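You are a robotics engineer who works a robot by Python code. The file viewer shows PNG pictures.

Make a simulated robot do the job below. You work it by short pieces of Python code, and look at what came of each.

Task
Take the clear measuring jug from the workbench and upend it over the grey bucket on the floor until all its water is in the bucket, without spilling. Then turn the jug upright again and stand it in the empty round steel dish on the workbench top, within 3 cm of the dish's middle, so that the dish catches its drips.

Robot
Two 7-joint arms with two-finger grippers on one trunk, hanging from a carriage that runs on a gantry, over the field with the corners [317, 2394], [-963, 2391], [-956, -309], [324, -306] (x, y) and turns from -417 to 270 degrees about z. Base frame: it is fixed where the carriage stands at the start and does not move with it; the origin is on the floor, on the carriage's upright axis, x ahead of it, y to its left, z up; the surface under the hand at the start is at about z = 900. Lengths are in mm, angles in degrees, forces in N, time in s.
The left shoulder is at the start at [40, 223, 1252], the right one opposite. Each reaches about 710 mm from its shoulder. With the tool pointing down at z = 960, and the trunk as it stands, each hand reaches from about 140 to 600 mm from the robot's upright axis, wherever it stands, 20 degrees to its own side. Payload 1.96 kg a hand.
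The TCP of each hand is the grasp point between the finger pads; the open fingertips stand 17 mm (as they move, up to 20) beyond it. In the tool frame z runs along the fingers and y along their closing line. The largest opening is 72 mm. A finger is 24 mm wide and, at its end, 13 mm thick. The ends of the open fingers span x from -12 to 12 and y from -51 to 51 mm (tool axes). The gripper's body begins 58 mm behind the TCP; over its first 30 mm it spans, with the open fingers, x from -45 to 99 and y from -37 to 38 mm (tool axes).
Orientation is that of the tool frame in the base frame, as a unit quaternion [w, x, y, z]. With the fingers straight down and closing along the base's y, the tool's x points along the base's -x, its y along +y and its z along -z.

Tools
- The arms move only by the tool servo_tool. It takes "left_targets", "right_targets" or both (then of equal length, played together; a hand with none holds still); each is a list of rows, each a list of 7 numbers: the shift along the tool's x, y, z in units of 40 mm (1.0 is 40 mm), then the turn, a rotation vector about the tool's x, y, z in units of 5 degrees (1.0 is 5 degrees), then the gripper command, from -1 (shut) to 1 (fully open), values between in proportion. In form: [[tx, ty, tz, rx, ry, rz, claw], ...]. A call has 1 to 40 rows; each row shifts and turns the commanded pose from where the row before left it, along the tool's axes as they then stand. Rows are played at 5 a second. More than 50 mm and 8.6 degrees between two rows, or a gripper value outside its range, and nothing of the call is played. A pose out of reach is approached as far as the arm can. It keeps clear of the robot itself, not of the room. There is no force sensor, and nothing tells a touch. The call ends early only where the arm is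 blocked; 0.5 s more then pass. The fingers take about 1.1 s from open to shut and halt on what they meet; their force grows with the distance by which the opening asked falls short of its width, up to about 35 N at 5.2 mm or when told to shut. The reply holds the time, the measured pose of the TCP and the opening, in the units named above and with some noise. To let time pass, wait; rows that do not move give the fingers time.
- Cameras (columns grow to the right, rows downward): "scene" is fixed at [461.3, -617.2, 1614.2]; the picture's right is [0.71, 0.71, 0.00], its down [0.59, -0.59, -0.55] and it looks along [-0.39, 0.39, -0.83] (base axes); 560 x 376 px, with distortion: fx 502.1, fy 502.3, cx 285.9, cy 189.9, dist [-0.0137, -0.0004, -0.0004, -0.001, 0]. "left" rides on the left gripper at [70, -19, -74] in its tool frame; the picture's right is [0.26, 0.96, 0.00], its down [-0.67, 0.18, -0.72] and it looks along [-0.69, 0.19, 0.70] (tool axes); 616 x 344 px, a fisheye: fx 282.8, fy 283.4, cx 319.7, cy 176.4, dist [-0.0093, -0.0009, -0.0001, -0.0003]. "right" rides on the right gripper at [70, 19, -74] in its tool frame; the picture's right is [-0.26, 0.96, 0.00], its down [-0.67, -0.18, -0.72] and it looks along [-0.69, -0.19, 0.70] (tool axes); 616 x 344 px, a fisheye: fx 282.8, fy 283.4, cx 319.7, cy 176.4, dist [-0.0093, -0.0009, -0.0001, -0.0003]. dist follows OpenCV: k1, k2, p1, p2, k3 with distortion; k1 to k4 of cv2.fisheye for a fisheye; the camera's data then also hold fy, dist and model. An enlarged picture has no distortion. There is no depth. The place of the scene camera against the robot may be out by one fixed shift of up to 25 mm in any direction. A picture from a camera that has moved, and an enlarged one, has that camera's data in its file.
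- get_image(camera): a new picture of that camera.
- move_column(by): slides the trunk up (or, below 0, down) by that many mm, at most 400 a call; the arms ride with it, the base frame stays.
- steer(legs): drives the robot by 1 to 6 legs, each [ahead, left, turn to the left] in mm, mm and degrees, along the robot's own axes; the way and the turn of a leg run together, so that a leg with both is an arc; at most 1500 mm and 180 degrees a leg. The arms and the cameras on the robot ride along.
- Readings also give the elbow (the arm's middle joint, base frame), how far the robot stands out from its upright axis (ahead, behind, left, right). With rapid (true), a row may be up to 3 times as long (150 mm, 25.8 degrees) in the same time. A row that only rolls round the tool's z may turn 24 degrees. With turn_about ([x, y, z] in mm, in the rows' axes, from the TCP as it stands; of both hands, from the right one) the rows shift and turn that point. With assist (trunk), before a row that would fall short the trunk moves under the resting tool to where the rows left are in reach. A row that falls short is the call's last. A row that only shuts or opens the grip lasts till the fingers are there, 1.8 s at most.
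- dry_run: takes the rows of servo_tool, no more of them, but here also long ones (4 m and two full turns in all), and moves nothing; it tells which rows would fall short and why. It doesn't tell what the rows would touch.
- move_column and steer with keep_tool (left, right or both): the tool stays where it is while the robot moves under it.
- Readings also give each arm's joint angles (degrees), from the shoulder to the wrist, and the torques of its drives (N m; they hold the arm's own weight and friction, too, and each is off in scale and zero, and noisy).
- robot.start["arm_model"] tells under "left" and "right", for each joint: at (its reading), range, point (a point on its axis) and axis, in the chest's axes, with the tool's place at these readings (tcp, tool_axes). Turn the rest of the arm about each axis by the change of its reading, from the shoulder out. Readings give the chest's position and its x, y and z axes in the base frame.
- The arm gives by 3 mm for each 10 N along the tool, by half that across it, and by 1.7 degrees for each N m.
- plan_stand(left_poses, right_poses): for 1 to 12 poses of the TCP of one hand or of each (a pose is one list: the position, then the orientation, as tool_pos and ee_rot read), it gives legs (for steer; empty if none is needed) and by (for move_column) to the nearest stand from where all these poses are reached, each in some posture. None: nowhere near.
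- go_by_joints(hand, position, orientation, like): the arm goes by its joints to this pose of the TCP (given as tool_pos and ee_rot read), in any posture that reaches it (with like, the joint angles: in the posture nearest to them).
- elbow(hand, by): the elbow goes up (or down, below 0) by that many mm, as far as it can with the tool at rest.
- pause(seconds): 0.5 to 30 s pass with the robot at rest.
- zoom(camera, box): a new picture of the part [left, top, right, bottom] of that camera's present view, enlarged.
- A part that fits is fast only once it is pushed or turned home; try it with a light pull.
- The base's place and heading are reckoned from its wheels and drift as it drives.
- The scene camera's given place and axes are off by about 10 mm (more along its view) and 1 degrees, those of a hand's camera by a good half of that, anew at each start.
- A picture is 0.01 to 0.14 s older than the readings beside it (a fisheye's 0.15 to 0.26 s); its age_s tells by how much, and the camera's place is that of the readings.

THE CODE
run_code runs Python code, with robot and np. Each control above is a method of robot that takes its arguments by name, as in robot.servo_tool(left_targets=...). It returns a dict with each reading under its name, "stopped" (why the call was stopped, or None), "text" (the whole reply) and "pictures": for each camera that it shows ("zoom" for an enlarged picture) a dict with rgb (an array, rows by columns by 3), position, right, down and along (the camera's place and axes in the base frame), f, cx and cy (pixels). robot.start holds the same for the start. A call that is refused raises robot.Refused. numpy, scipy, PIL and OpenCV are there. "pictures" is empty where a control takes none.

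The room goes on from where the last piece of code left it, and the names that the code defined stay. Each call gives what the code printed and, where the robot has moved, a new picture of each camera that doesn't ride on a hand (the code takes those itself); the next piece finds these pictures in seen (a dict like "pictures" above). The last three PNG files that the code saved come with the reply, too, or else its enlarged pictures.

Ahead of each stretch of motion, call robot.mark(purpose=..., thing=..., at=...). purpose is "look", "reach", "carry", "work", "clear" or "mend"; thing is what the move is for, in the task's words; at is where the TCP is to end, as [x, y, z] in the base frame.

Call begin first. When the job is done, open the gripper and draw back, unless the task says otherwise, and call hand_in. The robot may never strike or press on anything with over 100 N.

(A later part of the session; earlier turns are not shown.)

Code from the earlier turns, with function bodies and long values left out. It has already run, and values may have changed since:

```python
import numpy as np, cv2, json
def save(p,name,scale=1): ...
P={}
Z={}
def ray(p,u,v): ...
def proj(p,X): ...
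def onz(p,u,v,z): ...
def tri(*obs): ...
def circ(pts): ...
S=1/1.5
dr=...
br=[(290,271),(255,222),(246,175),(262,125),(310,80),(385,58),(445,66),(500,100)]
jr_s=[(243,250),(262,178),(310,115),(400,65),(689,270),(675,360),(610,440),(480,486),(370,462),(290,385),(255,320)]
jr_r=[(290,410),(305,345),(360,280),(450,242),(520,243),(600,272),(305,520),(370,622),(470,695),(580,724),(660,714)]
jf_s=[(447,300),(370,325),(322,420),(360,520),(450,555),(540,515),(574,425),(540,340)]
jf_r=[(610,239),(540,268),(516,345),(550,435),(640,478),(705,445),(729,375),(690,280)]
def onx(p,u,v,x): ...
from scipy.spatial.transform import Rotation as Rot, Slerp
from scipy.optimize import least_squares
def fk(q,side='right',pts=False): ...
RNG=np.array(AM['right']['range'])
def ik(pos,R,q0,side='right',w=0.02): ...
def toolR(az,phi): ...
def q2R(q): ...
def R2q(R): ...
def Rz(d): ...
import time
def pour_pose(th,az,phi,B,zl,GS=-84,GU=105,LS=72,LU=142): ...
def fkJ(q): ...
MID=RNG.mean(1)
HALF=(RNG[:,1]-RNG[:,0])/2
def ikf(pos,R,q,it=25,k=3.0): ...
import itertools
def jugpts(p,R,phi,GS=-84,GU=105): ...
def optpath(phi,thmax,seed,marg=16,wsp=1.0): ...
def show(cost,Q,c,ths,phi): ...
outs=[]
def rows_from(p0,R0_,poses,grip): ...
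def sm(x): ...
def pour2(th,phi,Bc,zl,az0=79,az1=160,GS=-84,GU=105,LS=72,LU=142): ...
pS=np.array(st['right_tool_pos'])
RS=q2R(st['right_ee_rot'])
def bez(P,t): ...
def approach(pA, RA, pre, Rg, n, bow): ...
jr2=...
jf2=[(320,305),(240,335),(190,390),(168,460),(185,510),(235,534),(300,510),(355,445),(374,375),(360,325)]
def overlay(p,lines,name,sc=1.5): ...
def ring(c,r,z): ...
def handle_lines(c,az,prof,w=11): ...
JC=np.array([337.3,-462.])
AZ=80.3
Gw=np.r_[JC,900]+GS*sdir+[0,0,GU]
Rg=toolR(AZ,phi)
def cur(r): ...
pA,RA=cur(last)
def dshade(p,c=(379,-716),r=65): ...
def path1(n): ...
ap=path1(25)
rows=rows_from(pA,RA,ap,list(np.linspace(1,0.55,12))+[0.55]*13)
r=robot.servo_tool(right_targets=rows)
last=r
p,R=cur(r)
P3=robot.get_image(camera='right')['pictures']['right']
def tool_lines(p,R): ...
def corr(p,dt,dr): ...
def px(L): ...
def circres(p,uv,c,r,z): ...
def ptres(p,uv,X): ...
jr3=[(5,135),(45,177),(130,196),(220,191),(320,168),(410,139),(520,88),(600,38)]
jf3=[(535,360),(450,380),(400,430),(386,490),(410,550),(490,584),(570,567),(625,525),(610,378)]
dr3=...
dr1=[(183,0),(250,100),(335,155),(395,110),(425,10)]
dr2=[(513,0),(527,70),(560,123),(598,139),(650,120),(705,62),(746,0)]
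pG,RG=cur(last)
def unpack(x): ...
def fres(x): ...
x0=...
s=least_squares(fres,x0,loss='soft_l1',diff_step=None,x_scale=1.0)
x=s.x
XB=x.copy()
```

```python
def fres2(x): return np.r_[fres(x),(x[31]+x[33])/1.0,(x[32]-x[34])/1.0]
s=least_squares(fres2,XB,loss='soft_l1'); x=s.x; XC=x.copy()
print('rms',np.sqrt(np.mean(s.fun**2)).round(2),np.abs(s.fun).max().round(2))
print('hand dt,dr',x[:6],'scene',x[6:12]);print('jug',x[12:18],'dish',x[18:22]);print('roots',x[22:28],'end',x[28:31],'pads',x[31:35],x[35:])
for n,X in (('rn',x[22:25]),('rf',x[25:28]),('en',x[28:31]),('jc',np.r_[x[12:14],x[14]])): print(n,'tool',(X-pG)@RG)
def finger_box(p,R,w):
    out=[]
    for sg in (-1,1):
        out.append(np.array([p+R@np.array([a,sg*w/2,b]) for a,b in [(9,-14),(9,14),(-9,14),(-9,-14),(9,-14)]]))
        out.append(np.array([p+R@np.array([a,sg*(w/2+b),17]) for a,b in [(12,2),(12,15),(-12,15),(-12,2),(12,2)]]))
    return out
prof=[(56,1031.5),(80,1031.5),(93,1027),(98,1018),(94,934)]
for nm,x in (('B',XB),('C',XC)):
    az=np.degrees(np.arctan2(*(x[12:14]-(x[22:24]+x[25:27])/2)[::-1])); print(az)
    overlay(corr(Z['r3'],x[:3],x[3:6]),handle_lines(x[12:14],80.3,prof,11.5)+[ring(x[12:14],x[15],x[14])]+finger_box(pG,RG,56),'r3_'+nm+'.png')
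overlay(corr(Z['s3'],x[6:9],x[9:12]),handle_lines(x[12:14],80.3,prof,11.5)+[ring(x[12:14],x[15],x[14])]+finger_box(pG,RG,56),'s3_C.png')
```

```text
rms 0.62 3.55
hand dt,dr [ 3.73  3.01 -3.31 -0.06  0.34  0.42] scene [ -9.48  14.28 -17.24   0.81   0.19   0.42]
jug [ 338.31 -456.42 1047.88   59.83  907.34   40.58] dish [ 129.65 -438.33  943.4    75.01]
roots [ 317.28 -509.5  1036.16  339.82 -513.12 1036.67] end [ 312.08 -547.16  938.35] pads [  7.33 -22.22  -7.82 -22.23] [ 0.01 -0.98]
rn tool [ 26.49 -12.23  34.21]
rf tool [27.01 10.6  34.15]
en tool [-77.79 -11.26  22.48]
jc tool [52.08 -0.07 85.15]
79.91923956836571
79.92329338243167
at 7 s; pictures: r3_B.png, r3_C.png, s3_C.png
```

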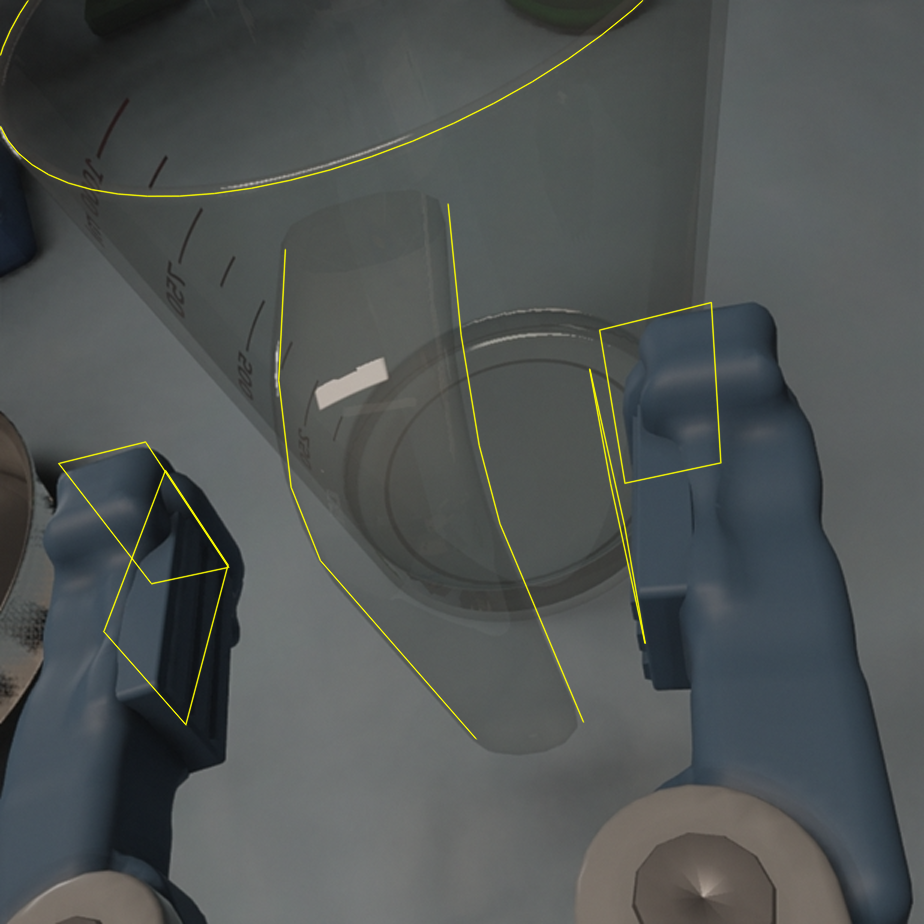

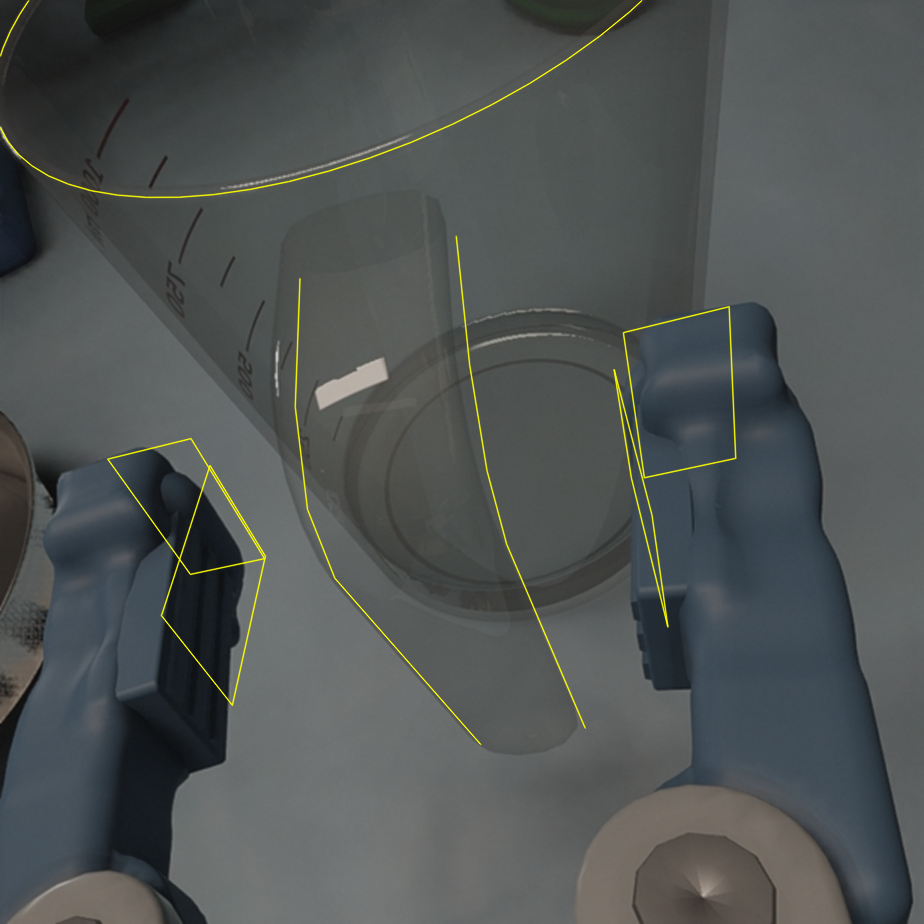

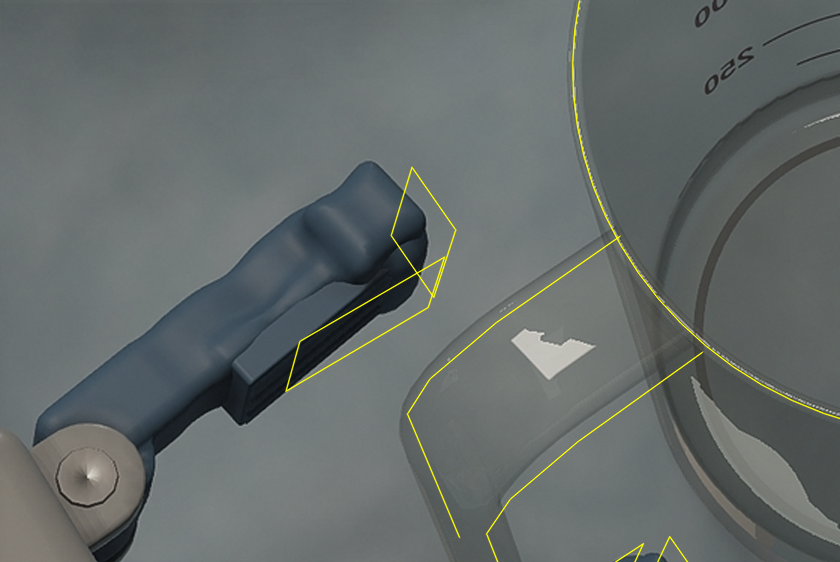

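```python
def tool_pt(p,pT,RT,uv,xpl,dt=XB[:3],drr=XB[3:6]):
    q=corr(p,dt,drr); d=ray(q,*uv)@RT; o=(q['position']-pT)@RT
    return o+d*(xpl-o[0])/d[0]
for dt in (XB[:3],XC[:3]):
  print('cam',(corr(Z['r3'],dt,XB[3:6])['position']-pG)@RG)
  for n,uv in dict(Lrear=(158,684),Lfront=(180,515),Rrear=(636,590),Rfront=(636,412)).items(): print(n,tool_pt(Z['r3'],pG,RG,px(uv),9,dt))
  for n,uv in dict(Ltip_in=(160,455),Ltip_out=(62,477),Rtip_in=(648,322),Rtip_out=(770,308)).items(): print(n,tool_pt(Z['r3'],pG,RG,px(uv),11,dt))
  for n,uv in dict(Lpiv=(399,586),Rpiv=(792,551)).items(): print(n,tool_pt(P3,pG,RG,(np.array(uv)+.5)/2-.5,14,dt))
  for n,uv in dict(Lrear72=(422,426),Lfront72=(421,322),Rrear72=(785,353),Rfront72=(797,245),Ltip=(410,283),Rtip=(803,185),Lout=(357,303),Rout=(880,180)).items(): print(n,tool_pt(P['right'],pS,RS,(np.array(uv)+.5)/2-.5,9.5,dt))
Z['r3_L']=robot.zoom(camera='right',box=[165,120,275,310])['pictures']['zoom']; save(Z['r3_L'],'r3_L.png',1.5)
Z['r3_R']=robot.zoom(camera='right',box=[345,80,465,300])['pictures']['zoom']; save(Z['r3_R'],'r3_R.png',1.5)
```

```text
cam [ 64.45  26.16 -73.51]
Lrear [  9.   -19.05 -23.02]
Lfront [  9.   -23.23   3.52]
Rrear [  9.    27.78 -22.52]
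Rfront [ 9.   31.87  3.42]
Ltip_in [ 11.   -27.74  14.56]
Ltip_out [ 11.   -42.36  14.99]
Rtip_in [11.   35.78 17.73]
Rtip_out [11.   48.94 14.37]
Lpiv [ 14.   -16.12 -52.34]
Rpiv [ 14.    27.52 -52.32]
Lrear72 [  9.5  -22.92 -22.83]
Lfront72 [  9.5  -30.92   3.17]
Rrear72 [  9.5   31.68 -21.81]
Rfront72 [ 9.5  38.29  0.63]
Ltip [  9.5  -38.63  17.9 ]
Rtip [ 9.5  43.74 18.48]
Lout [  9.5  -53.25  16.54]
Rout [ 9.5  58.12 15.52]
cam [ 68.7   23.15 -78.75]
Lrear [  9.   -25.52 -24.38]
Lfront [  9.   -30.03   4.19]
Rrear [  9.    24.9  -23.85]
Rfront [ 9.   29.31  4.08]
Ltip_in [ 11.   -35.04  16.33]
Ltip_out [ 11.   -50.83  16.79]
Rtip_in [11.   33.54 19.75]
Rtip_out [11.   47.75 16.12]
Lpiv [ 14.   -22.7  -55.79]
Rpiv [ 14.    24.62 -55.77]
Lrear72 [  9.5  -29.71 -24.25]
Lfront72 [  9.5  -38.32   3.75]
Rrear72 [  9.5   29.09 -23.15]
Rfront72 [ 9.5  36.21  1.01]
Ltip [  9.5  -46.62  19.61]
Rtip [ 9.5  42.07 20.23]
Lout [  9.5  -62.37  18.15]
Rout [ 9.5  57.55 17.05]
at 7 s; pictures: r3_L.png, r3_R.png
```

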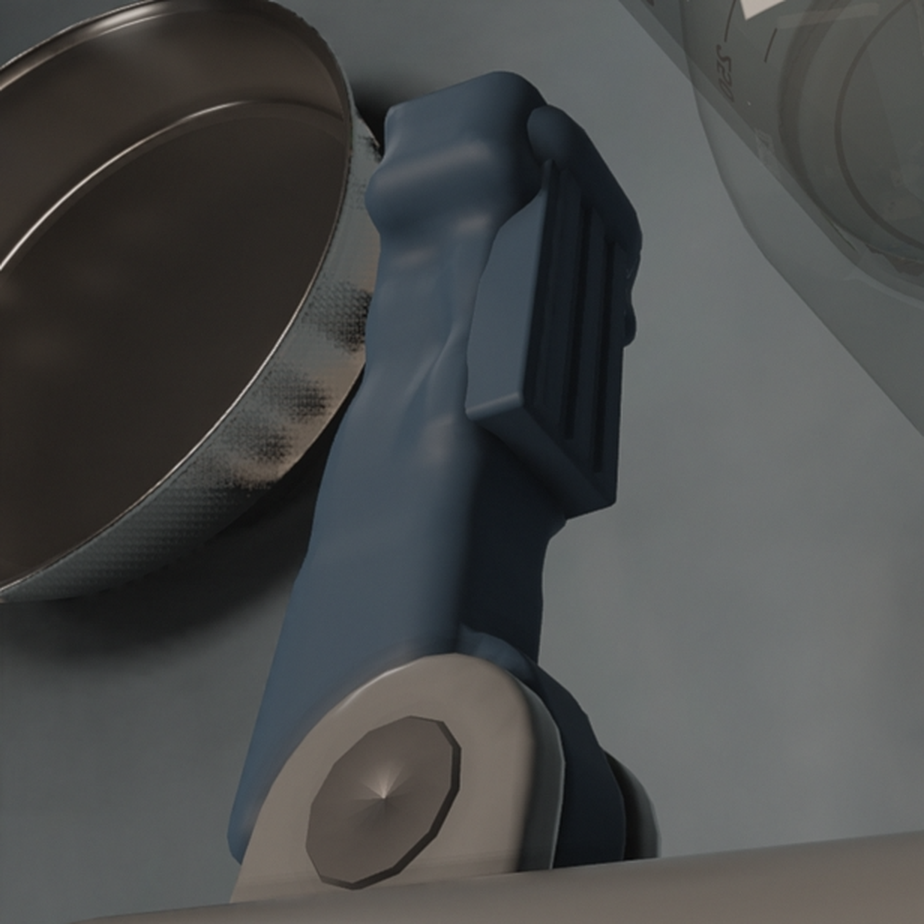

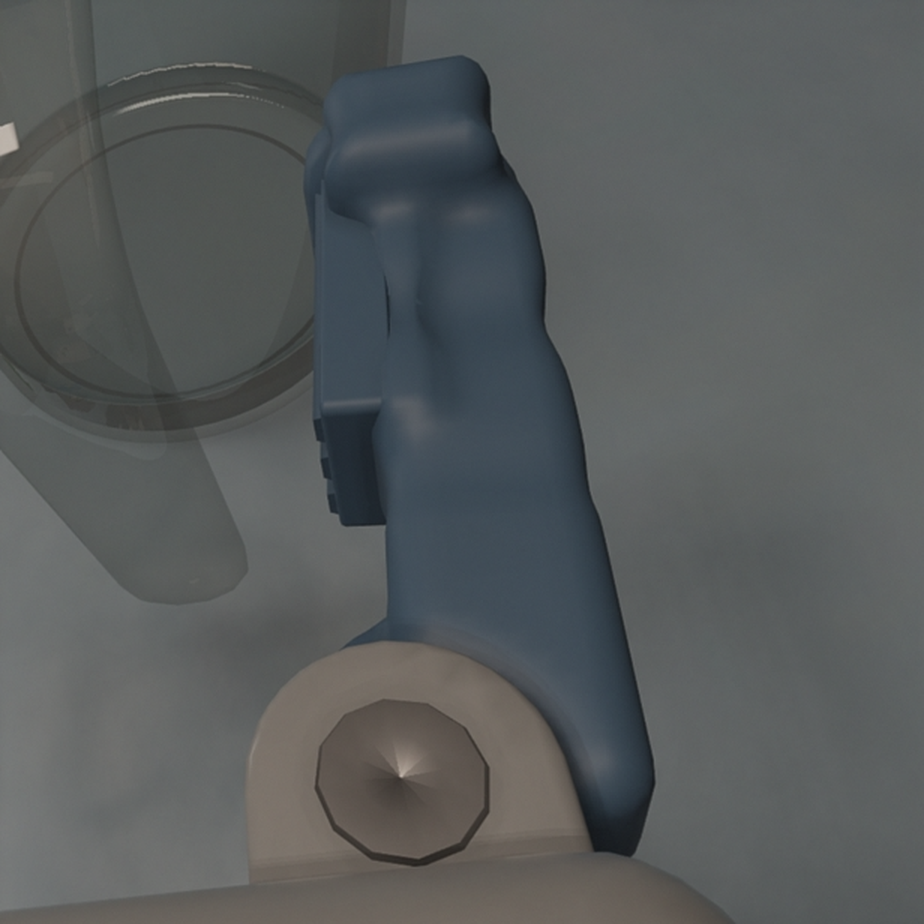

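```python
d=np.array([-13.5,-2,12.])
robot.mark(purpose='reach',thing='clear measuring jug',at=[float(v) for v in pG+RG@d])
rows=[list(d/40*k)+[0,0,0,g] for k,g in ((.35,.45),(.4,.3),(.25,.1))]+[[0,0,0,0,0,0,-1]]
r=robot.servo_tool(right_targets=[[float(v) for v in row] for row in rows]); last=r; print(r['text'])
pG2,RG2=cur(r); print('moved',(pG2-pG)@RG)
P4=robot.get_image(camera='right')['pictures']['right']; save(P4,'right.png',2)
Z['r4']=robot.zoom(camera='right',box=[190,30,450,260])['pictures']['zoom']; save(Z['r4'],'r4.png',1.5)
Z['s4']=robot.zoom(camera='scene',box=[190,255,375,376])['pictures']['zoom']; save(Z['s4'],'s4.png',1.5)
```

```text
time_s: 9.3
left_tool_pos: [266.3, -213.6, 1241.5]
left_ee_rot: [-0.001, 0.0, 1.0, -0.001]
left_gripper_width: 72.0
left_joint angles: [156.8, -6.0, 59.4, 91.8, 43.0, -64.9, 18.0]
left_joint torques: [10.26, 5.13, 1.4, -7.75, 0.04, 0.01, 0.01]
left_elbow: [107.2, -18.0, 1482.9]
right_tool_pos: [323.4, -541.8, 1002.3]
right_ee_rot: [-0.393, 0.606, 0.511, 0.466]
right_gripper_width: 12.1
right_joint angles: [73.6, 74.2, 63.4, 70.7, -10.1, -77.9, 60.5]
right_joint torques: [12.05, 1.88, 4.34, -1.1, -0.65, -0.56, 0.03]
right_elbow: [84.3, -656.5, 1211.5]
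right joints allow a turn about the tool's z of: [190.0, -300.0]
trunk travel left (down, up): [-575.0, 265.0]
robot x, y, heading: [-45.1, -190.2, 0.0]
stands out: [397.0, 94.0, 280.0, 563.0]
chest position: [-43.6, -188.9, 1251.7]
chest axes: [[1.0, 0.0, 0.0], [0.0, 1.0, 0.0], [0.0, 0.0, 1.0]]
moved [-14.14  -0.96  13.01]
at 9 s; pictures: scene, right.png, r4.png, s4.png
```

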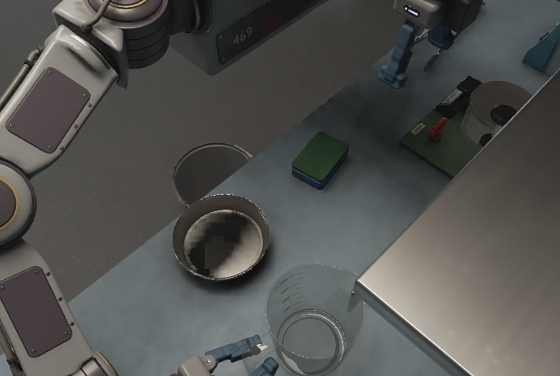

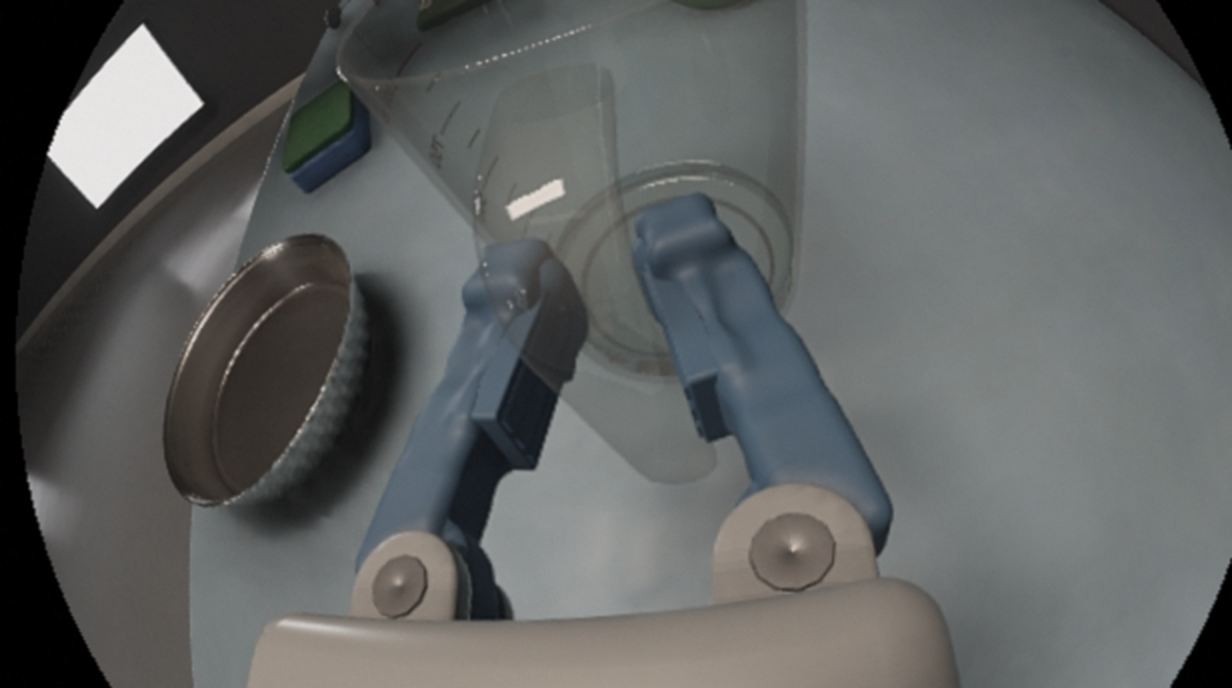

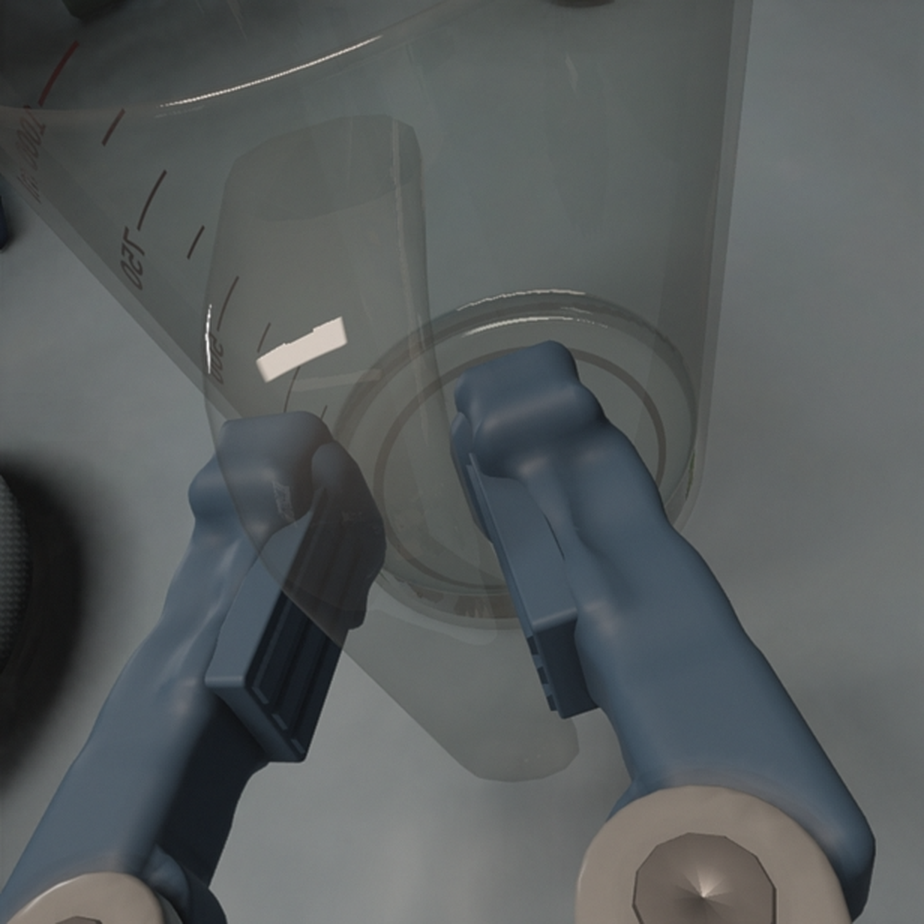

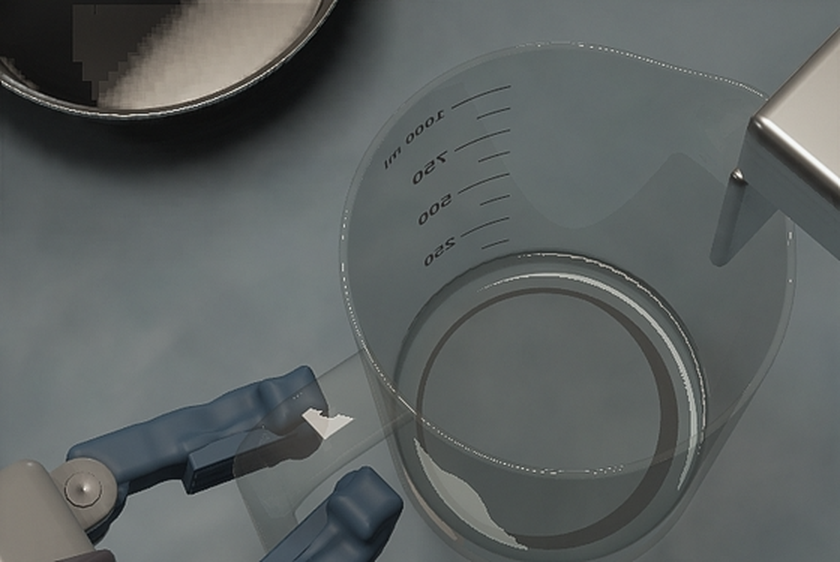

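```python
HC=lambda p:corr(p,XB[:3],XB[3:6]); SC=lambda p:corr(p,XB[6:9],XB[9:12])
JR,JH,FR,FH=59.7,142.8,40.5,2.6
def jug_rings(o,Rj):
    a=np.linspace(0,2*np.pi,361)
    mk=lambda r,h:(np.c_[r*np.cos(a),r*np.sin(a),np.full(361,h)])@Rj.T+o
    return mk(JR,JH),mk(FR,FH)
def curve_res(p,uv,X):
    U=proj(p,X); ok=((X-p['position'])@p['along'])>5; out=[]
    for w in uv:
        d=np.linalg.norm(U-w,axis=1); d[~ok]=1e9; i=min(np.argmin(d),len(X)-2); t=U[i+1]-U[i]; t/=np.linalg.norm(t)
        e=w-U[i]; e=t[0]*e[1]-t[1]*e[0]; rr=np.hypot((w[0]-p['cx'])/p['f'],(w[1]-p['cy'])/p['f'])
        out.append(e/p['f']/(1+rr*rr)**.75*np.linalg.norm(X[i]-p['position']))
    return out
def fitjug(obs,o0,R00=np.eye(3)):
    def f(x):
        Rj=Rot.from_rotvec(np.radians([x[3],x[4],0])).as_matrix()@R00; rim,foot=jug_rings(x[:3],Rj); r=[]
        for p,a,b in obs: r+=curve_res(p,px(a),rim)+curve_res(p,px(b),foot)
        return r
    s=least_squares(f,np.r_[o0,0,0]); return s.x,np.sqrt(np.mean(s.fun**2))
rim4=[(0,108),(80,118),(160,111),(270,84),(380,42),(465,3)]
foot4=[(530,347),(440,367),(392,415),(376,480),(400,545),(470,586),(520,588),(630,380),(660,440)]
rims4=[(339,250),(355,170),(410,95),(490,52),(560,42),(797,250),(780,340),(720,425),(580,478),(460,450),(380,380)]
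foots4=[(550,290),(470,315),(422,400),(450,495),(540,540),(630,515),(669,420),(635,330)]
xj,e=fitjug([(HC(Z['r4']),rim4,foot4),(SC(Z['s4']),rims4,foots4)],[342,-453,900]); print(xj,e)
xj2,e=fitjug([(HC(Z['r4']),rim4,foot4)],[342,-453,900]); print(xj2,e)
xj3,e=fitjug([(HC(Z['r3']),jr3,jf3)],[342,-453,900]); print('before',xj3,e)
print('jug base in tool',(xj[:3]-pG2)@RG2)
```

```text
[ 341.98 -454.23  901.57    0.13   -0.06] 0.9222139329904288
[ 342.41 -453.53  900.85    0.15    0.5 ] 0.7712880216199065
before [ 342.4  -453.8   900.76    0.22   -0.04] 0.38262736032108174
jug base in tool [-74.38   3.53 112.31]
at 9 s; pictures: none, as the robot has not moved
```

```python
def line(p0,R0_,p1,R1,n,ease=.7):
    s=Slerp([0,1],Rot.from_matrix([R0_,R1])); out=[]
    for i in range(1,n+1):
        t=i/n;k=(1-ease)*t+ease*sm(t); out.append((p0+(p1-p0)*k,s(k).as_matrix()))
    return out
JT_o=(xj[:3]-pG2)@RG2; JT_R=RG2.T@Rz(80.0)   # jug frame in the tool: x spout, z up
pL=pG2+np.array([-25,0,85.])
poses=[(bez([pG2,pG2+[0,0,55],pL],0.3*t+0.7*sm(t)),RG2) for t in np.arange(1,8)/7]
robot.mark(purpose='carry',thing='clear measuring jug',at=[float(v) for v in pL])
r=robot.servo_tool(right_targets=rows_from(pG2,RG2,poses,-1)); last=r; print(r['text'])
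P5=robot.get_image(camera='right')['pictures']['right']
Z['r5']=robot.zoom(camera='right',box=[190,30,450,260])['pictures']['zoom']; save(Z['r5'],'r5.png',1.5)
Z['s5']=robot.zoom(camera='scene',box=[170,215,400,376])['pictures']['zoom']; save(Z['s5'],'s5.png',1.5)
```

```text
time_s: 11.3
left_tool_pos: [266.2, -213.5, 1241.5]
left_ee_rot: [-0.001, 0.0, 1.0, -0.001]
left_gripper_width: 72.0
left_joint angles: [156.8, -6.0, 59.4, 91.8, 43.0, -64.9, 18.0]
left_joint torques: [10.7, 4.77, 1.42, -7.76, 0.06, 0.02, 0.01]
left_elbow: [107.2, -18.0, 1482.9]
right_tool_pos: [295.8, -541.5, 1087.4]
right_ee_rot: [-0.393, 0.607, 0.512, 0.464]
right_gripper_width: 11.8
right_joint angles: [128.0, 86.4, 32.6, 86.8, 33.0, -74.9, 39.3]
right_joint torques: [10.88, -5.78, 6.16, -0.44, -0.65, -1.37, 0.01]
right_elbow: [34.4, -672.5, 1255.2]
right joints allow a turn about the tool's z of: [130.0, -290.0]
trunk travel left (down, up): [-575.0, 265.0]
robot x, y, heading: [-45.1, -190.2, 0.0]
stands out: [371.0, 94.0, 280.0, 561.0]
chest position: [-43.7, -188.8, 1251.7]
chest axes: [[1.0, 0.0, -0.0001], [0.0, 1.0, 0.0001], [0.0001, -0.0001, 1.0]]
at 11 s; pictures: scene, r5.png, s5.png
```

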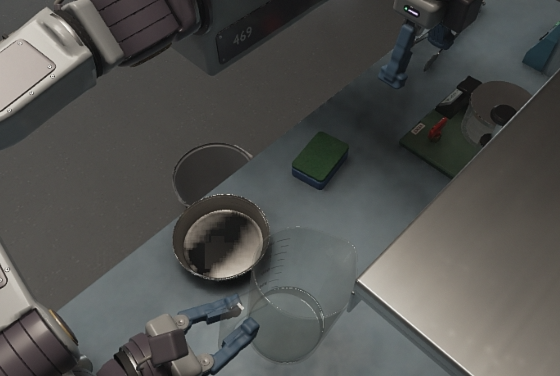

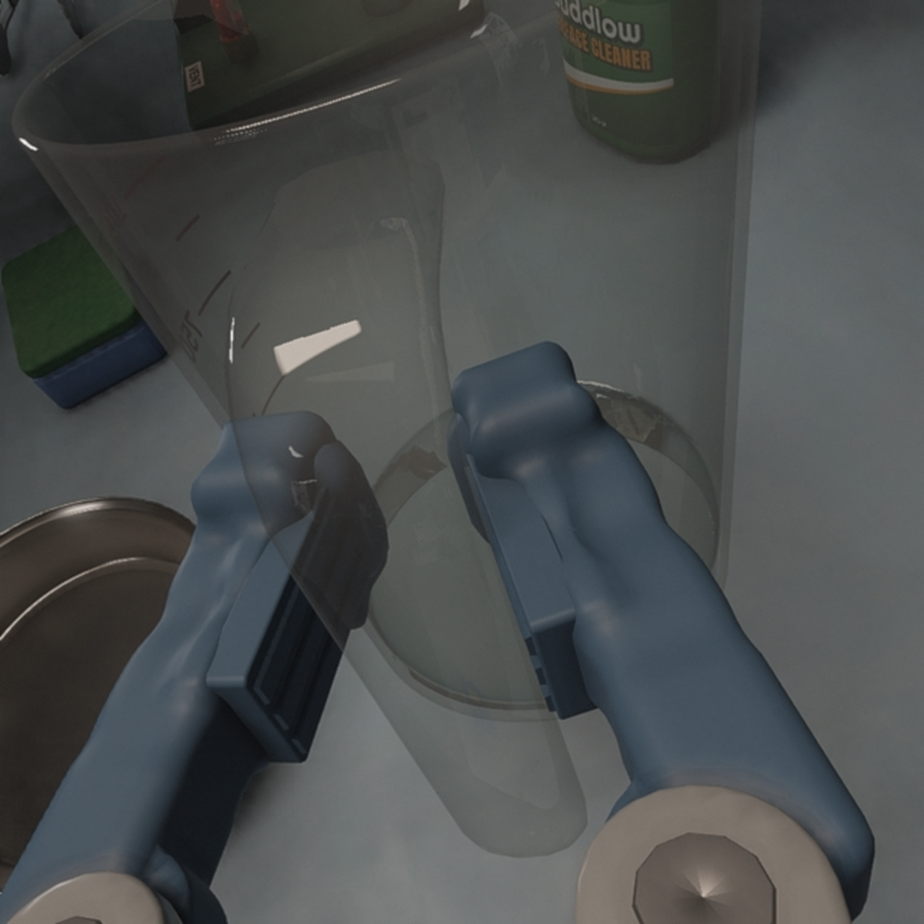

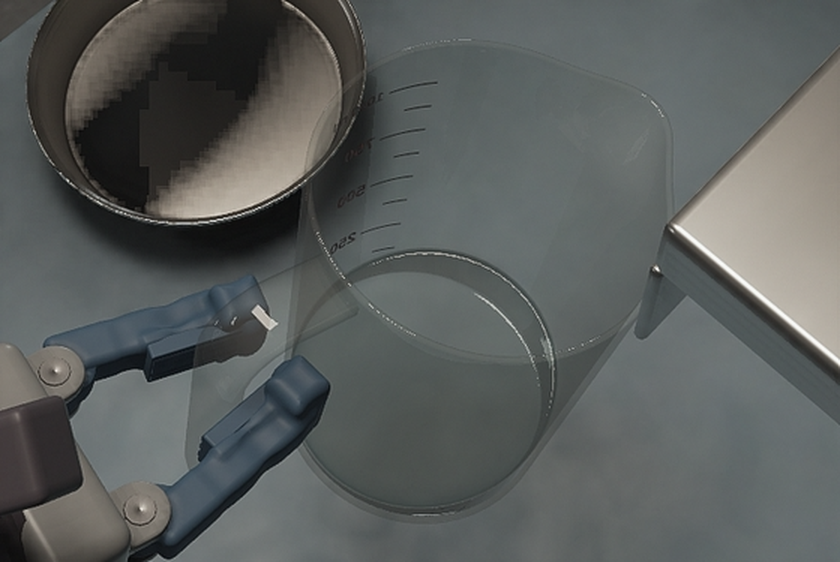

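```python
pL_,RL_=cur(last)
rim5=[(13,125),(30,150),(80,155),(150,151),(230,137),(330,106),(420,62),(50,62),(100,12)]
rims5=[(303,190),(315,130),(360,72),(420,44),(470,39),(520,50),(672,215),(650,295),(590,345),(520,361),(440,350),(370,308),(320,245)]
def fitjug2(obs,x0):
    def f(x):
        Rj=Rot.from_rotvec(np.radians([x[3],x[4],0])).as_matrix(); rim,foot=jug_rings(x[:3],Rj); r=[]
        for p,a in obs: r+=curve_res(p,px(a),rim)
        return r
    s=least_squares(f,x0); return s.x,np.sqrt(np.mean(s.fun**2))
x5,e=fitjug2([(HC(Z['r5']),rim5),(SC(Z['s5']),rims5)],[312,-470,975,-10,0]); print(x5,e)
def jug_lines(o,Rj):
    a=np.linspace(0,2*np.pi,73)
    mk=lambda r,h:(np.c_[r*np.cos(a),r*np.sin(a),np.full(73,h)])@Rj.T+o
    H=[np.array([[-r,k*11.5,z-900] for r,z in prof])@Rj.T+o for k in(-1,1)]
    return [mk(JR,JH),mk(49,3)]+H
Rj5=Rot.from_rotvec(np.radians([x5[3],x5[4],0])).as_matrix()@Rz(80)
overlay(HC(Z['r5']),jug_lines(x5[:3],Rj5),'r5_o.png'); overlay(SC(Z['s5']),jug_lines(x5[:3],Rj5),'s5_o.png')
time.sleep(2)
Z['r5b']=robot.zoom(camera='right',box=[190,30,450,260])['pictures']['zoom']; save(Z['r5b'],'r5b.png',1.5)
print(np.abs(Z['r5b']['rgb'].astype(int)-Z['r5']['rgb']).mean())
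```

```text
[ 316.56 -478.55  968.11  -11.83    0.84] 0.6264861580259096
2.035310198459549
at 11 s; pictures: r5_o.png, s5_o.png, r5b.png
```

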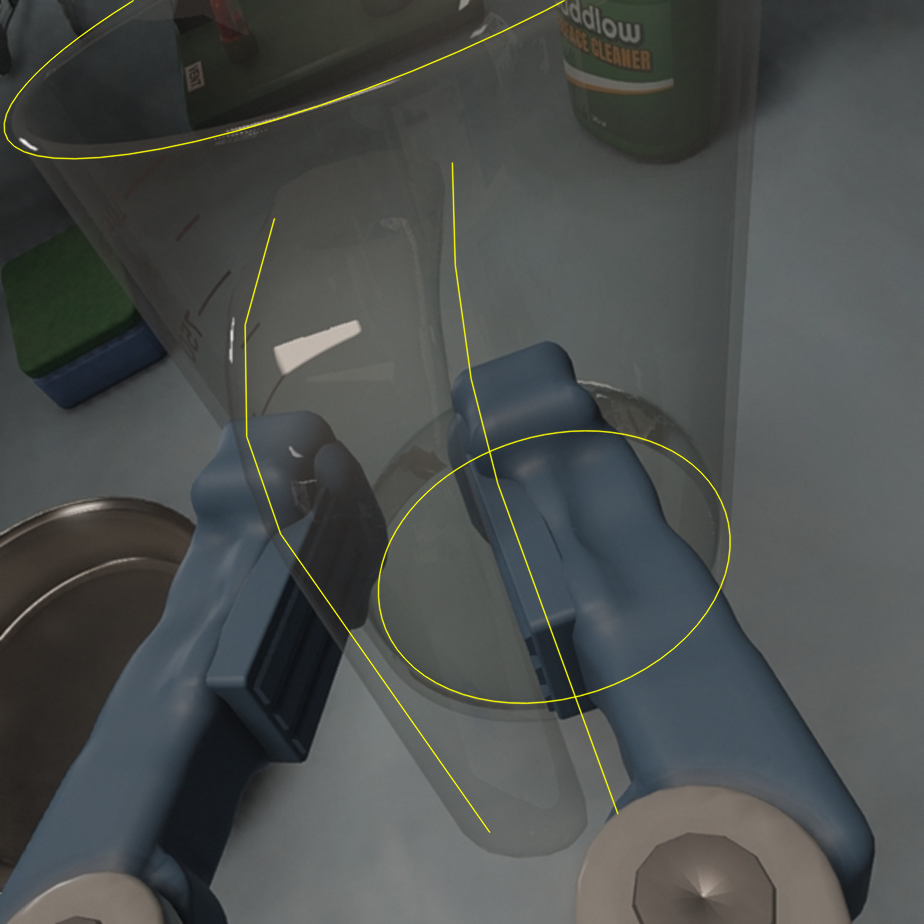

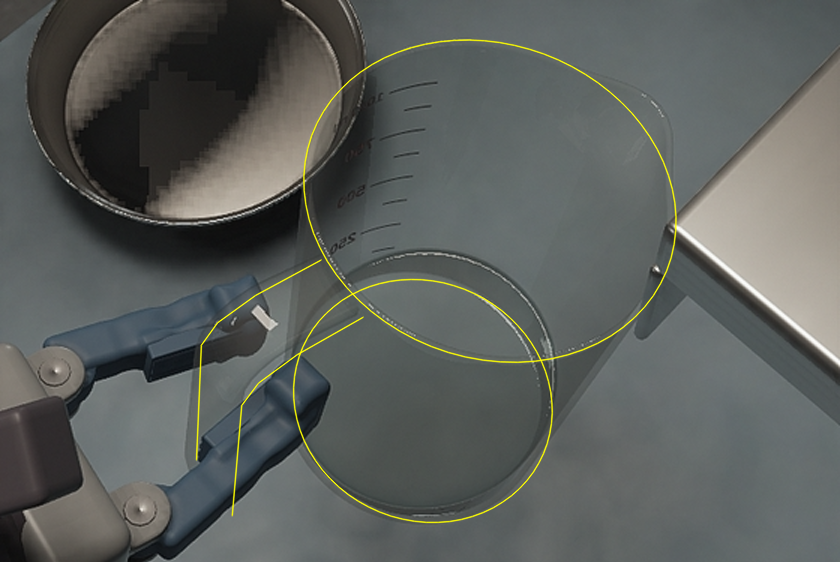

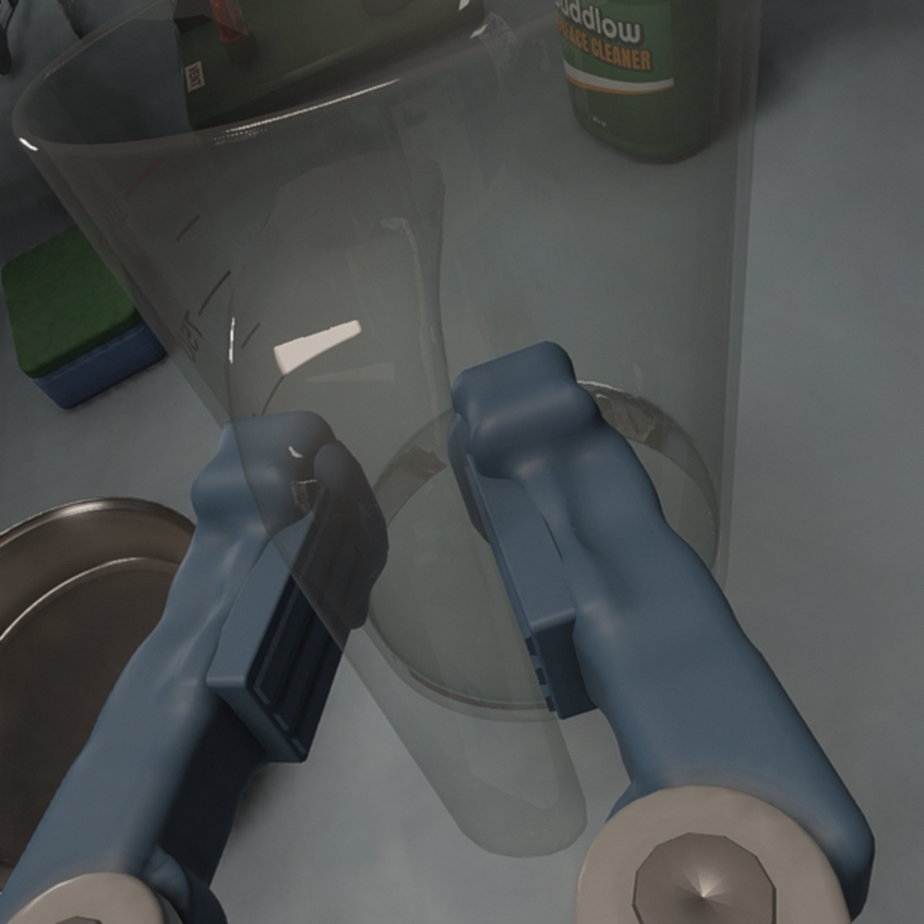

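```python
np.set_printoptions(precision=1,suppress=True)
JT_o=(x5[:3]-pL_)@RL_; JT_R=RL_.T@Rj5
print('jug origin in tool',JT_o,'\naxes',np.round(JT_R*100)); print('TCP in jug',-JT_o@JT_R)
for z in (220,260,300): print('bucket',z,circ([onz(SC(Z['s_dish']),*w,z) for w in px(br)]))
print('edge',onz(SC(Z['s_dish']),0,508*S,902),onz(SC(Z['s_dish']),655*S,0,902))
Z['s_b']=robot.zoom(camera='scene',box=[160,130,265,220])['pictures']['zoom']; save(Z['s_b'],'s_b.png',1.5)
def jugR(az,th): return Rz(az)@Rot.from_euler('y',th,degrees=True).as_matrix()
LIP=np.array([72,0,142.])
def tool_from_jug(o,Rj):
    R=Rj@JT_R.T; return o-R@JT_o,R
from scipy.interpolate import PchipInterpolator as PC
def pour3(th,Bc,zl,lip0,az0=80,az1=160,t0=25,t1=150):
    az=az0+(az1-az0)*sm((th-t0)/(t1-t0)); Rj=jugR(az,th)
    s=np.array([np.cos(np.radians(az)),np.sin(np.radians(az)),0])
    sl=float(PC([0,60,100,130,170],[0,-15,-30,-38,-58])(th)); zz=zl+float(PC([0,60,90,130,170],[30,25,0,0,10])(th))
    lip=np.array([Bc[0],Bc[1],zz])+s*sl
    k=np.clip(th/62,0,1); w=(1-k)**1.6
    lip=lip+(lip0-np.array([Bc[0],Bc[1],zl+30]))*w
    return tool_from_jug(lip-Rj@LIP,Rj)
chest=np.array(last['chest position'])
pC=pL_+np.array([0,0,8.]); RC=jugR(80,0)@JT_R.T
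qn=np.array(last['right_joint angles']); qC,e=ikf(pC-chest,RC,qn,it=8,k=.3); print('carry',qC,e,pC-chest)
lip0=pC+RC@JT_o+jugR(80,0)@LIP-chest; print('lip0 rel',lip0)
out=[]
for dx,dy,cz,az1 in itertools.product((360,400,440),(-320,-370,-420),(740,780,820),(145,165)):
    q=qC;Q=[];E=[]
    for th in (15,30,45,60,80,100,120,140,160):
        p,R=pour3(th,(dx,dy),340-cz,lip0,az1=az1); q,e=ikf(p,R,q,it=8,k=1.5);Q.append(q);E.append(e)
    Q=np.array(Q); marg=np.minimum(Q-RNG[:,0],RNG[:,1]-Q).min(0); marg[3]=min(Q[:,3].min()-30,144-Q[:,3].max())
    out.append((max(E),marg.min(),(dx,dy,cz,az1),marg,Q))
out.sort(key=lambda r:(max(r[0],2),-r[1]))
for o in out[:10]: print(round(o[0],1),o[2],o[3].round(0),np.abs(np.diff(o[4],axis=0)).sum(0).round(0))
print(out[0][4].round(0))
```

```text
jug origin in tool [-98.1  10.2  94.4] 
axes [[   6.   -2.  100.]
 [   1. -100.   -2.]
 [ 100.    1.   -6.]]
TCP in jug [-88.6   7.1 103.5]
bucket 220 (array([-415.2,  -86.2]), np.float64(147.8), np.float64(2.54))
bucket 260 (array([-389.7, -102. ]), np.float64(143.6), np.float64(2.46))
bucket 300 (array([-364.3, -117.8]), np.float64(139.3), np.float64(2.39))
edge [  39.8 -608.5  902. ] [  38.2 -169.5  902. ]
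carry [ 96.5  87.6  48.8  85.5 -23.6 -81.5  80.7] 3.0918767718635536 [ 339.5 -352.7 -156.3]
lip0 rel [ 374.4 -195.8 -117.8]
0.1 (400, -320, 820, 165) [ 58.   3.  97.   9.  14.   1. 103.] [ 86. 152. 151. 126. 107. 200.  78.]
0.8 (400, -320, 780, 165) [ 52.   0. 105.  14.  23.   1. 101.] [ 72. 164. 146. 116. 102. 199.  86.]
0.0 (360, -370, 820, 165) [ 64.   5.  96.  -1.  38.   4. 107.] [ 78. 129. 137. 145.  74. 200.  71.]
4.0 (360, -370, 780, 165) [ 60.   2.  94.   9.  33.   0. 103.] [ 65. 120. 120. 134.  51. 204.  78.]
4.3 (400, -320, 740, 165) [ 44.   0. 108.   6.  47.   4.  98.] [ 62. 160. 130. 112.  86. 197.  75.]
5.8 (440, -320, 820, 165) [ 55.  22.  90. -18.  33.  14. 102.] [101. 101. 101. 168.  72. 196.  56.]
6.5 (360, -320, 820, 165) [ 54.   7. 107.  17.  29.   0. 104.] [ 76. 143. 120. 106. 101. 200.  45.]
8.9 (360, -320, 780, 165) [ 49.   0. 112.   7.  49.   0. 100.] [ 61. 149. 108. 104.  73. 200.  62.]
13.3 (440, -320, 740, 165) [ 48.   0. 103.   1.  13.   8.  98.] [ 77. 168. 174. 144. 132. 194.  81.]
17.1 (360, -320, 740, 165) [ 42.   0. 105.   0.  42.   0.  95.] [ 58. 131.  93. 102.  40. 200.  77.]
[[ 84.  77.  50.  65. -19. -86.  69.]
 [ 82.  68.  40.  51. -21. -82.  65.]
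 [ 81.  56.  30.  39. -21. -78.  62.]
 [ 89.  45.   8.  40. -24. -69.  62.]
 [106.  20. -22.  66. -27. -41.  59.]
 [112.  -6. -30.  95. -21.  -9.  47.]
 [110. -20. -26. 118. -10.  32.  41.]
 [ 93.   3.   5. 121.  61.  73.  64.]
 [ 61.  35.  41. 103.  70. 114.  37.]]
at 11 s; pictures: s_b.png
```

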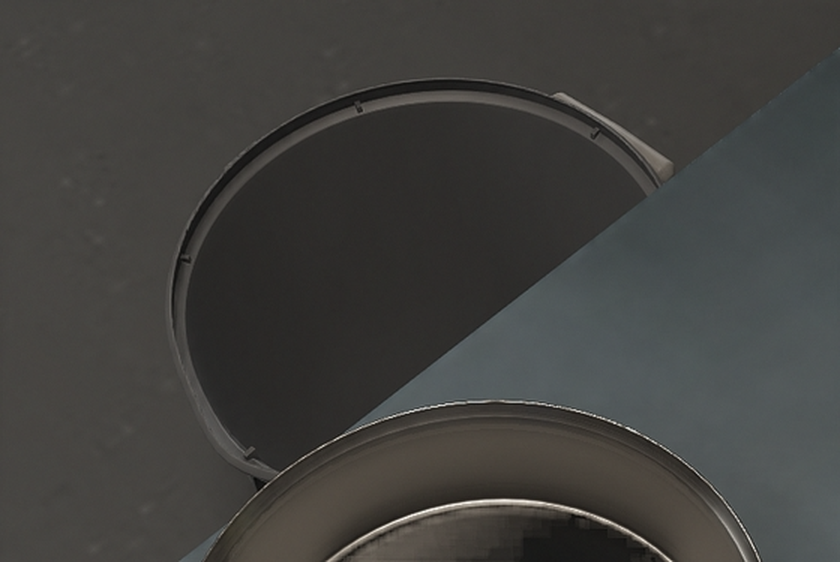

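```python
br2=[(172,262),(205,195),(270,130),(350,92),(440,78),(520,87),(600,122),(655,175)]
for z in (220,260,300): print('bucket',z,circ([onz(SC(Z['s_b']),*w,z) for w in px(br2)]))
def optpath2(thmax,seed,q_first,marg=20,zl=345):
    ths=np.array([20,40,60,80,100,120,140,thmax]); n=len(ths)
    def f(x):
        Q=x[:7*n].reshape(n,7); c=x[7*n:7*n+3]; r=[]; W=[];AZs=[]
        for i,th in enumerate(ths):
            p,R,J,ps=fkJ(Q[i]); Rj=R@JT_R; o=p+c+R@JT_o; u=Rj[:,2]
            lip=o+Rj@LIP; mouth=o+142*u; W.append(lip); AZs.append(np.degrees(np.arctan2(-Rj[0,1],Rj[1,1]))%360)
            r+=[(np.degrees(np.arccos(np.clip(u[2],-1,1)))-th)*2, np.degrees(Rj[2,1])*(1 if th<=120 else .3)]
            if th>=60: r+=[max(0,np.hypot(*lip[:2])-(25 if th<=120 else 60))*.5,max(0,abs(lip[2]-zl-(20 if th==60 else 0))-12)*.5]
            if th>120: r+=[max(0,np.hypot(*mouth[:2])-25)*.5]
            r+=[max(0,320-(o[2]-50*np.sin(np.radians(th))))*.5,max(0,400-(ps[5]+c)[2])*.5]
            r+=list(np.maximum(0,np.abs(Q[i]-MID)-(HALF-marg))*.6)
            r+=[max(0,55-Q[i][3])*.6]
        r+=list((np.diff(np.vstack([q_first,Q]),axis=0)*np.array([1,1,.8,1,.7,.7,.5])*.06).ravel())
        W=np.vstack([lip0+c,W]); r+=list(np.diff(W,2,axis=0).ravel()*.03); r+=list(np.diff([80]+AZs,2)*.15)
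        r+=[max(0,700-c[2])]
        return np.array(r)
    s=least_squares(f,seed,max_nfev=40,x_scale=np.r_[np.ones(7*n)*10,np.ones(3)*50])
    Q=s.x[:7*n].reshape(n,7); c=s.x[7*n:]
    print('cost',round(s.cost,1),'chest rel bucket',c.round(0)); K=[]
    for q,th in zip(Q,ths):
        p,R,J,ps=fkJ(q); Rj=R@JT_R; o=p+c+R@JT_o; az=np.degrees(np.arctan2(-Rj[0,1],Rj[1,1]))%360
        K.append(np.r_[th,az,o+Rj@LIP])
        print(' ',th,q.round(0),'tcp',p.round(0),'az',round(az),'yt',round(np.degrees(Rj[2,1])),'lip',(o+Rj@LIP).round(0),'elb',ps[3].round(0))
    return Q,c,np.array(K)
qf=np.array([120,86,25,86,-10,-85,70.])
qf,e=ikf(pC-chest,RC,qf,it=20,k=.5); print(qf,e)
Q1=outs[0][1]; seed=np.r_[np.array([np.interp([20,40,60,80,100,120,140,160],outs[0][3],Q1[:,j]) for j in range(7)]).T.ravel(),-418,420,820]
Qo,co,Ko=optpath2(160,seed,qf)
```

```text
bucket 220 (array([-424.5,  -84.1]), np.float64(141.4), np.float64(0.4))
bucket 260 (array([-398.7,  -99.9]), np.float64(137.3), np.float64(0.39))
bucket 300 (array([-373. , -115.8]), np.float64(133.2), np.float64(0.38))
[ 71.3  86.   71.8  82.8 -34.  -82.5  88.9] 0.1150926387413873
cost 17.2 chest rel bucket [-460.  290.  834.]
  20 [ 88.  71.  42.  62. -26. -81.  75.] tcp [ 373. -389. -245.] az 81 yt 0 lip [-54.  62. 571.] elb [ 143. -462.  -25.]
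  40 [ 93.  57.  26.  55. -15. -70.  63.] tcp [ 401. -401. -304.] az 83 yt 0 lip [-35.  35. 456.] elb [ 194. -434.  -17.]
  60 [ 97.  42.  15.  55.  -2. -58.  55.] tcp [ 432. -391. -337.] az 91 yt 0 lip [-22.  13. 377.] elb [ 241. -391.   -3.]
  80 [104.  26.   9.  66.  13. -41.  46.] tcp [ 453. -357. -340.] az 104 yt 0 lip [-16.  -2. 342.] elb [ 275. -334.   30.]
  100 [109.  14.  10.  83.  25. -16.  39.] tcp [ 456. -314. -336.] az 122 yt 0 lip [ -4. -12. 333.] elb [ 289. -281.   59.]
  120 [109.   7.  13. 101.  34.  19.  36.] tcp [ 436. -285. -343.] az 142 yt 0 lip [ 18. -18. 333.] elb [ 294. -249.   58.]
  140 [ 97.   7.  10. 108.  37.  61.  35.] tcp [ 408. -288. -363.] az 161 yt -1 lip [ 43. -22. 338.] elb [ 301. -250.    3.]
  160 [78.  7. -1. 99. 29. 95. 31.] tcp [ 381. -301. -386.] az 176 yt 0 lip [ 59. -14. 357.] elb [ 288. -253.  -80.]
at 11 s; pictures: none, as the robot has not moved
```

```python
from scipy.interpolate import CubicSpline
def make_pour(K,lipstart):
    # K: th, az, lip (world). returns pose(th)
    KK_=np.vstack([np.r_[0,80,lipstart],K]); cs=CubicSpline(KK_[:,0],KK_[:,1:],bc_type='natural')
    def f(th):
        v=cs(th); Rj=jugR(v[0],th); return tool_from_jug(v[1:]-Rj@LIP,Rj)
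    return f
Kc=Ko.copy(); Kc[:,2:]+=chest-co
pf=make_pour(Kc,lip0+chest)
tt=list(range(0,161,10))+list(range(150,-1,-10))
print(robot.dry_run(right_targets=rows_from(pL_,RL_,[pf(t) for t in tt],-1))['text'])
robot.mark(purpose='carry',thing='clear measuring jug',at=[float(v) for v in pC+[-805,377,0]])
r=robot.servo_tool(right_targets=rows_from(pL_,RL_,line(pL_,RL_,pC,RC,4,.5),-1)); last=r
print(r['stopped'],r['right_tool_pos'],r['right_gripper_width'],r['right_joint angles'])
Z['r6']=robot.zoom(camera='right',box=[190,30,450,260])['pictures']['zoom']
p,R=cur(r); overlay(HC(Z['r6']),jug_lines(p+R@JT_o,R@JT_R),'r6_o.png')
Z['s6']=robot.zoom(camera='scene',box=[170,215,400,376])['pictures']['zoom']; overlay(SC(Z['s6']),jug_lines(p+R@JT_o,R@JT_R),'s6_o.png')
```

```text
every row is in reach
None [298.7, -541.3, 1095.4] 11.8 [67.4, 85.3, 76.1, 81.9, -34.2, -82.6, 89.3]
at 14 s; pictures: scene, r6_o.png, s6_o.png
```

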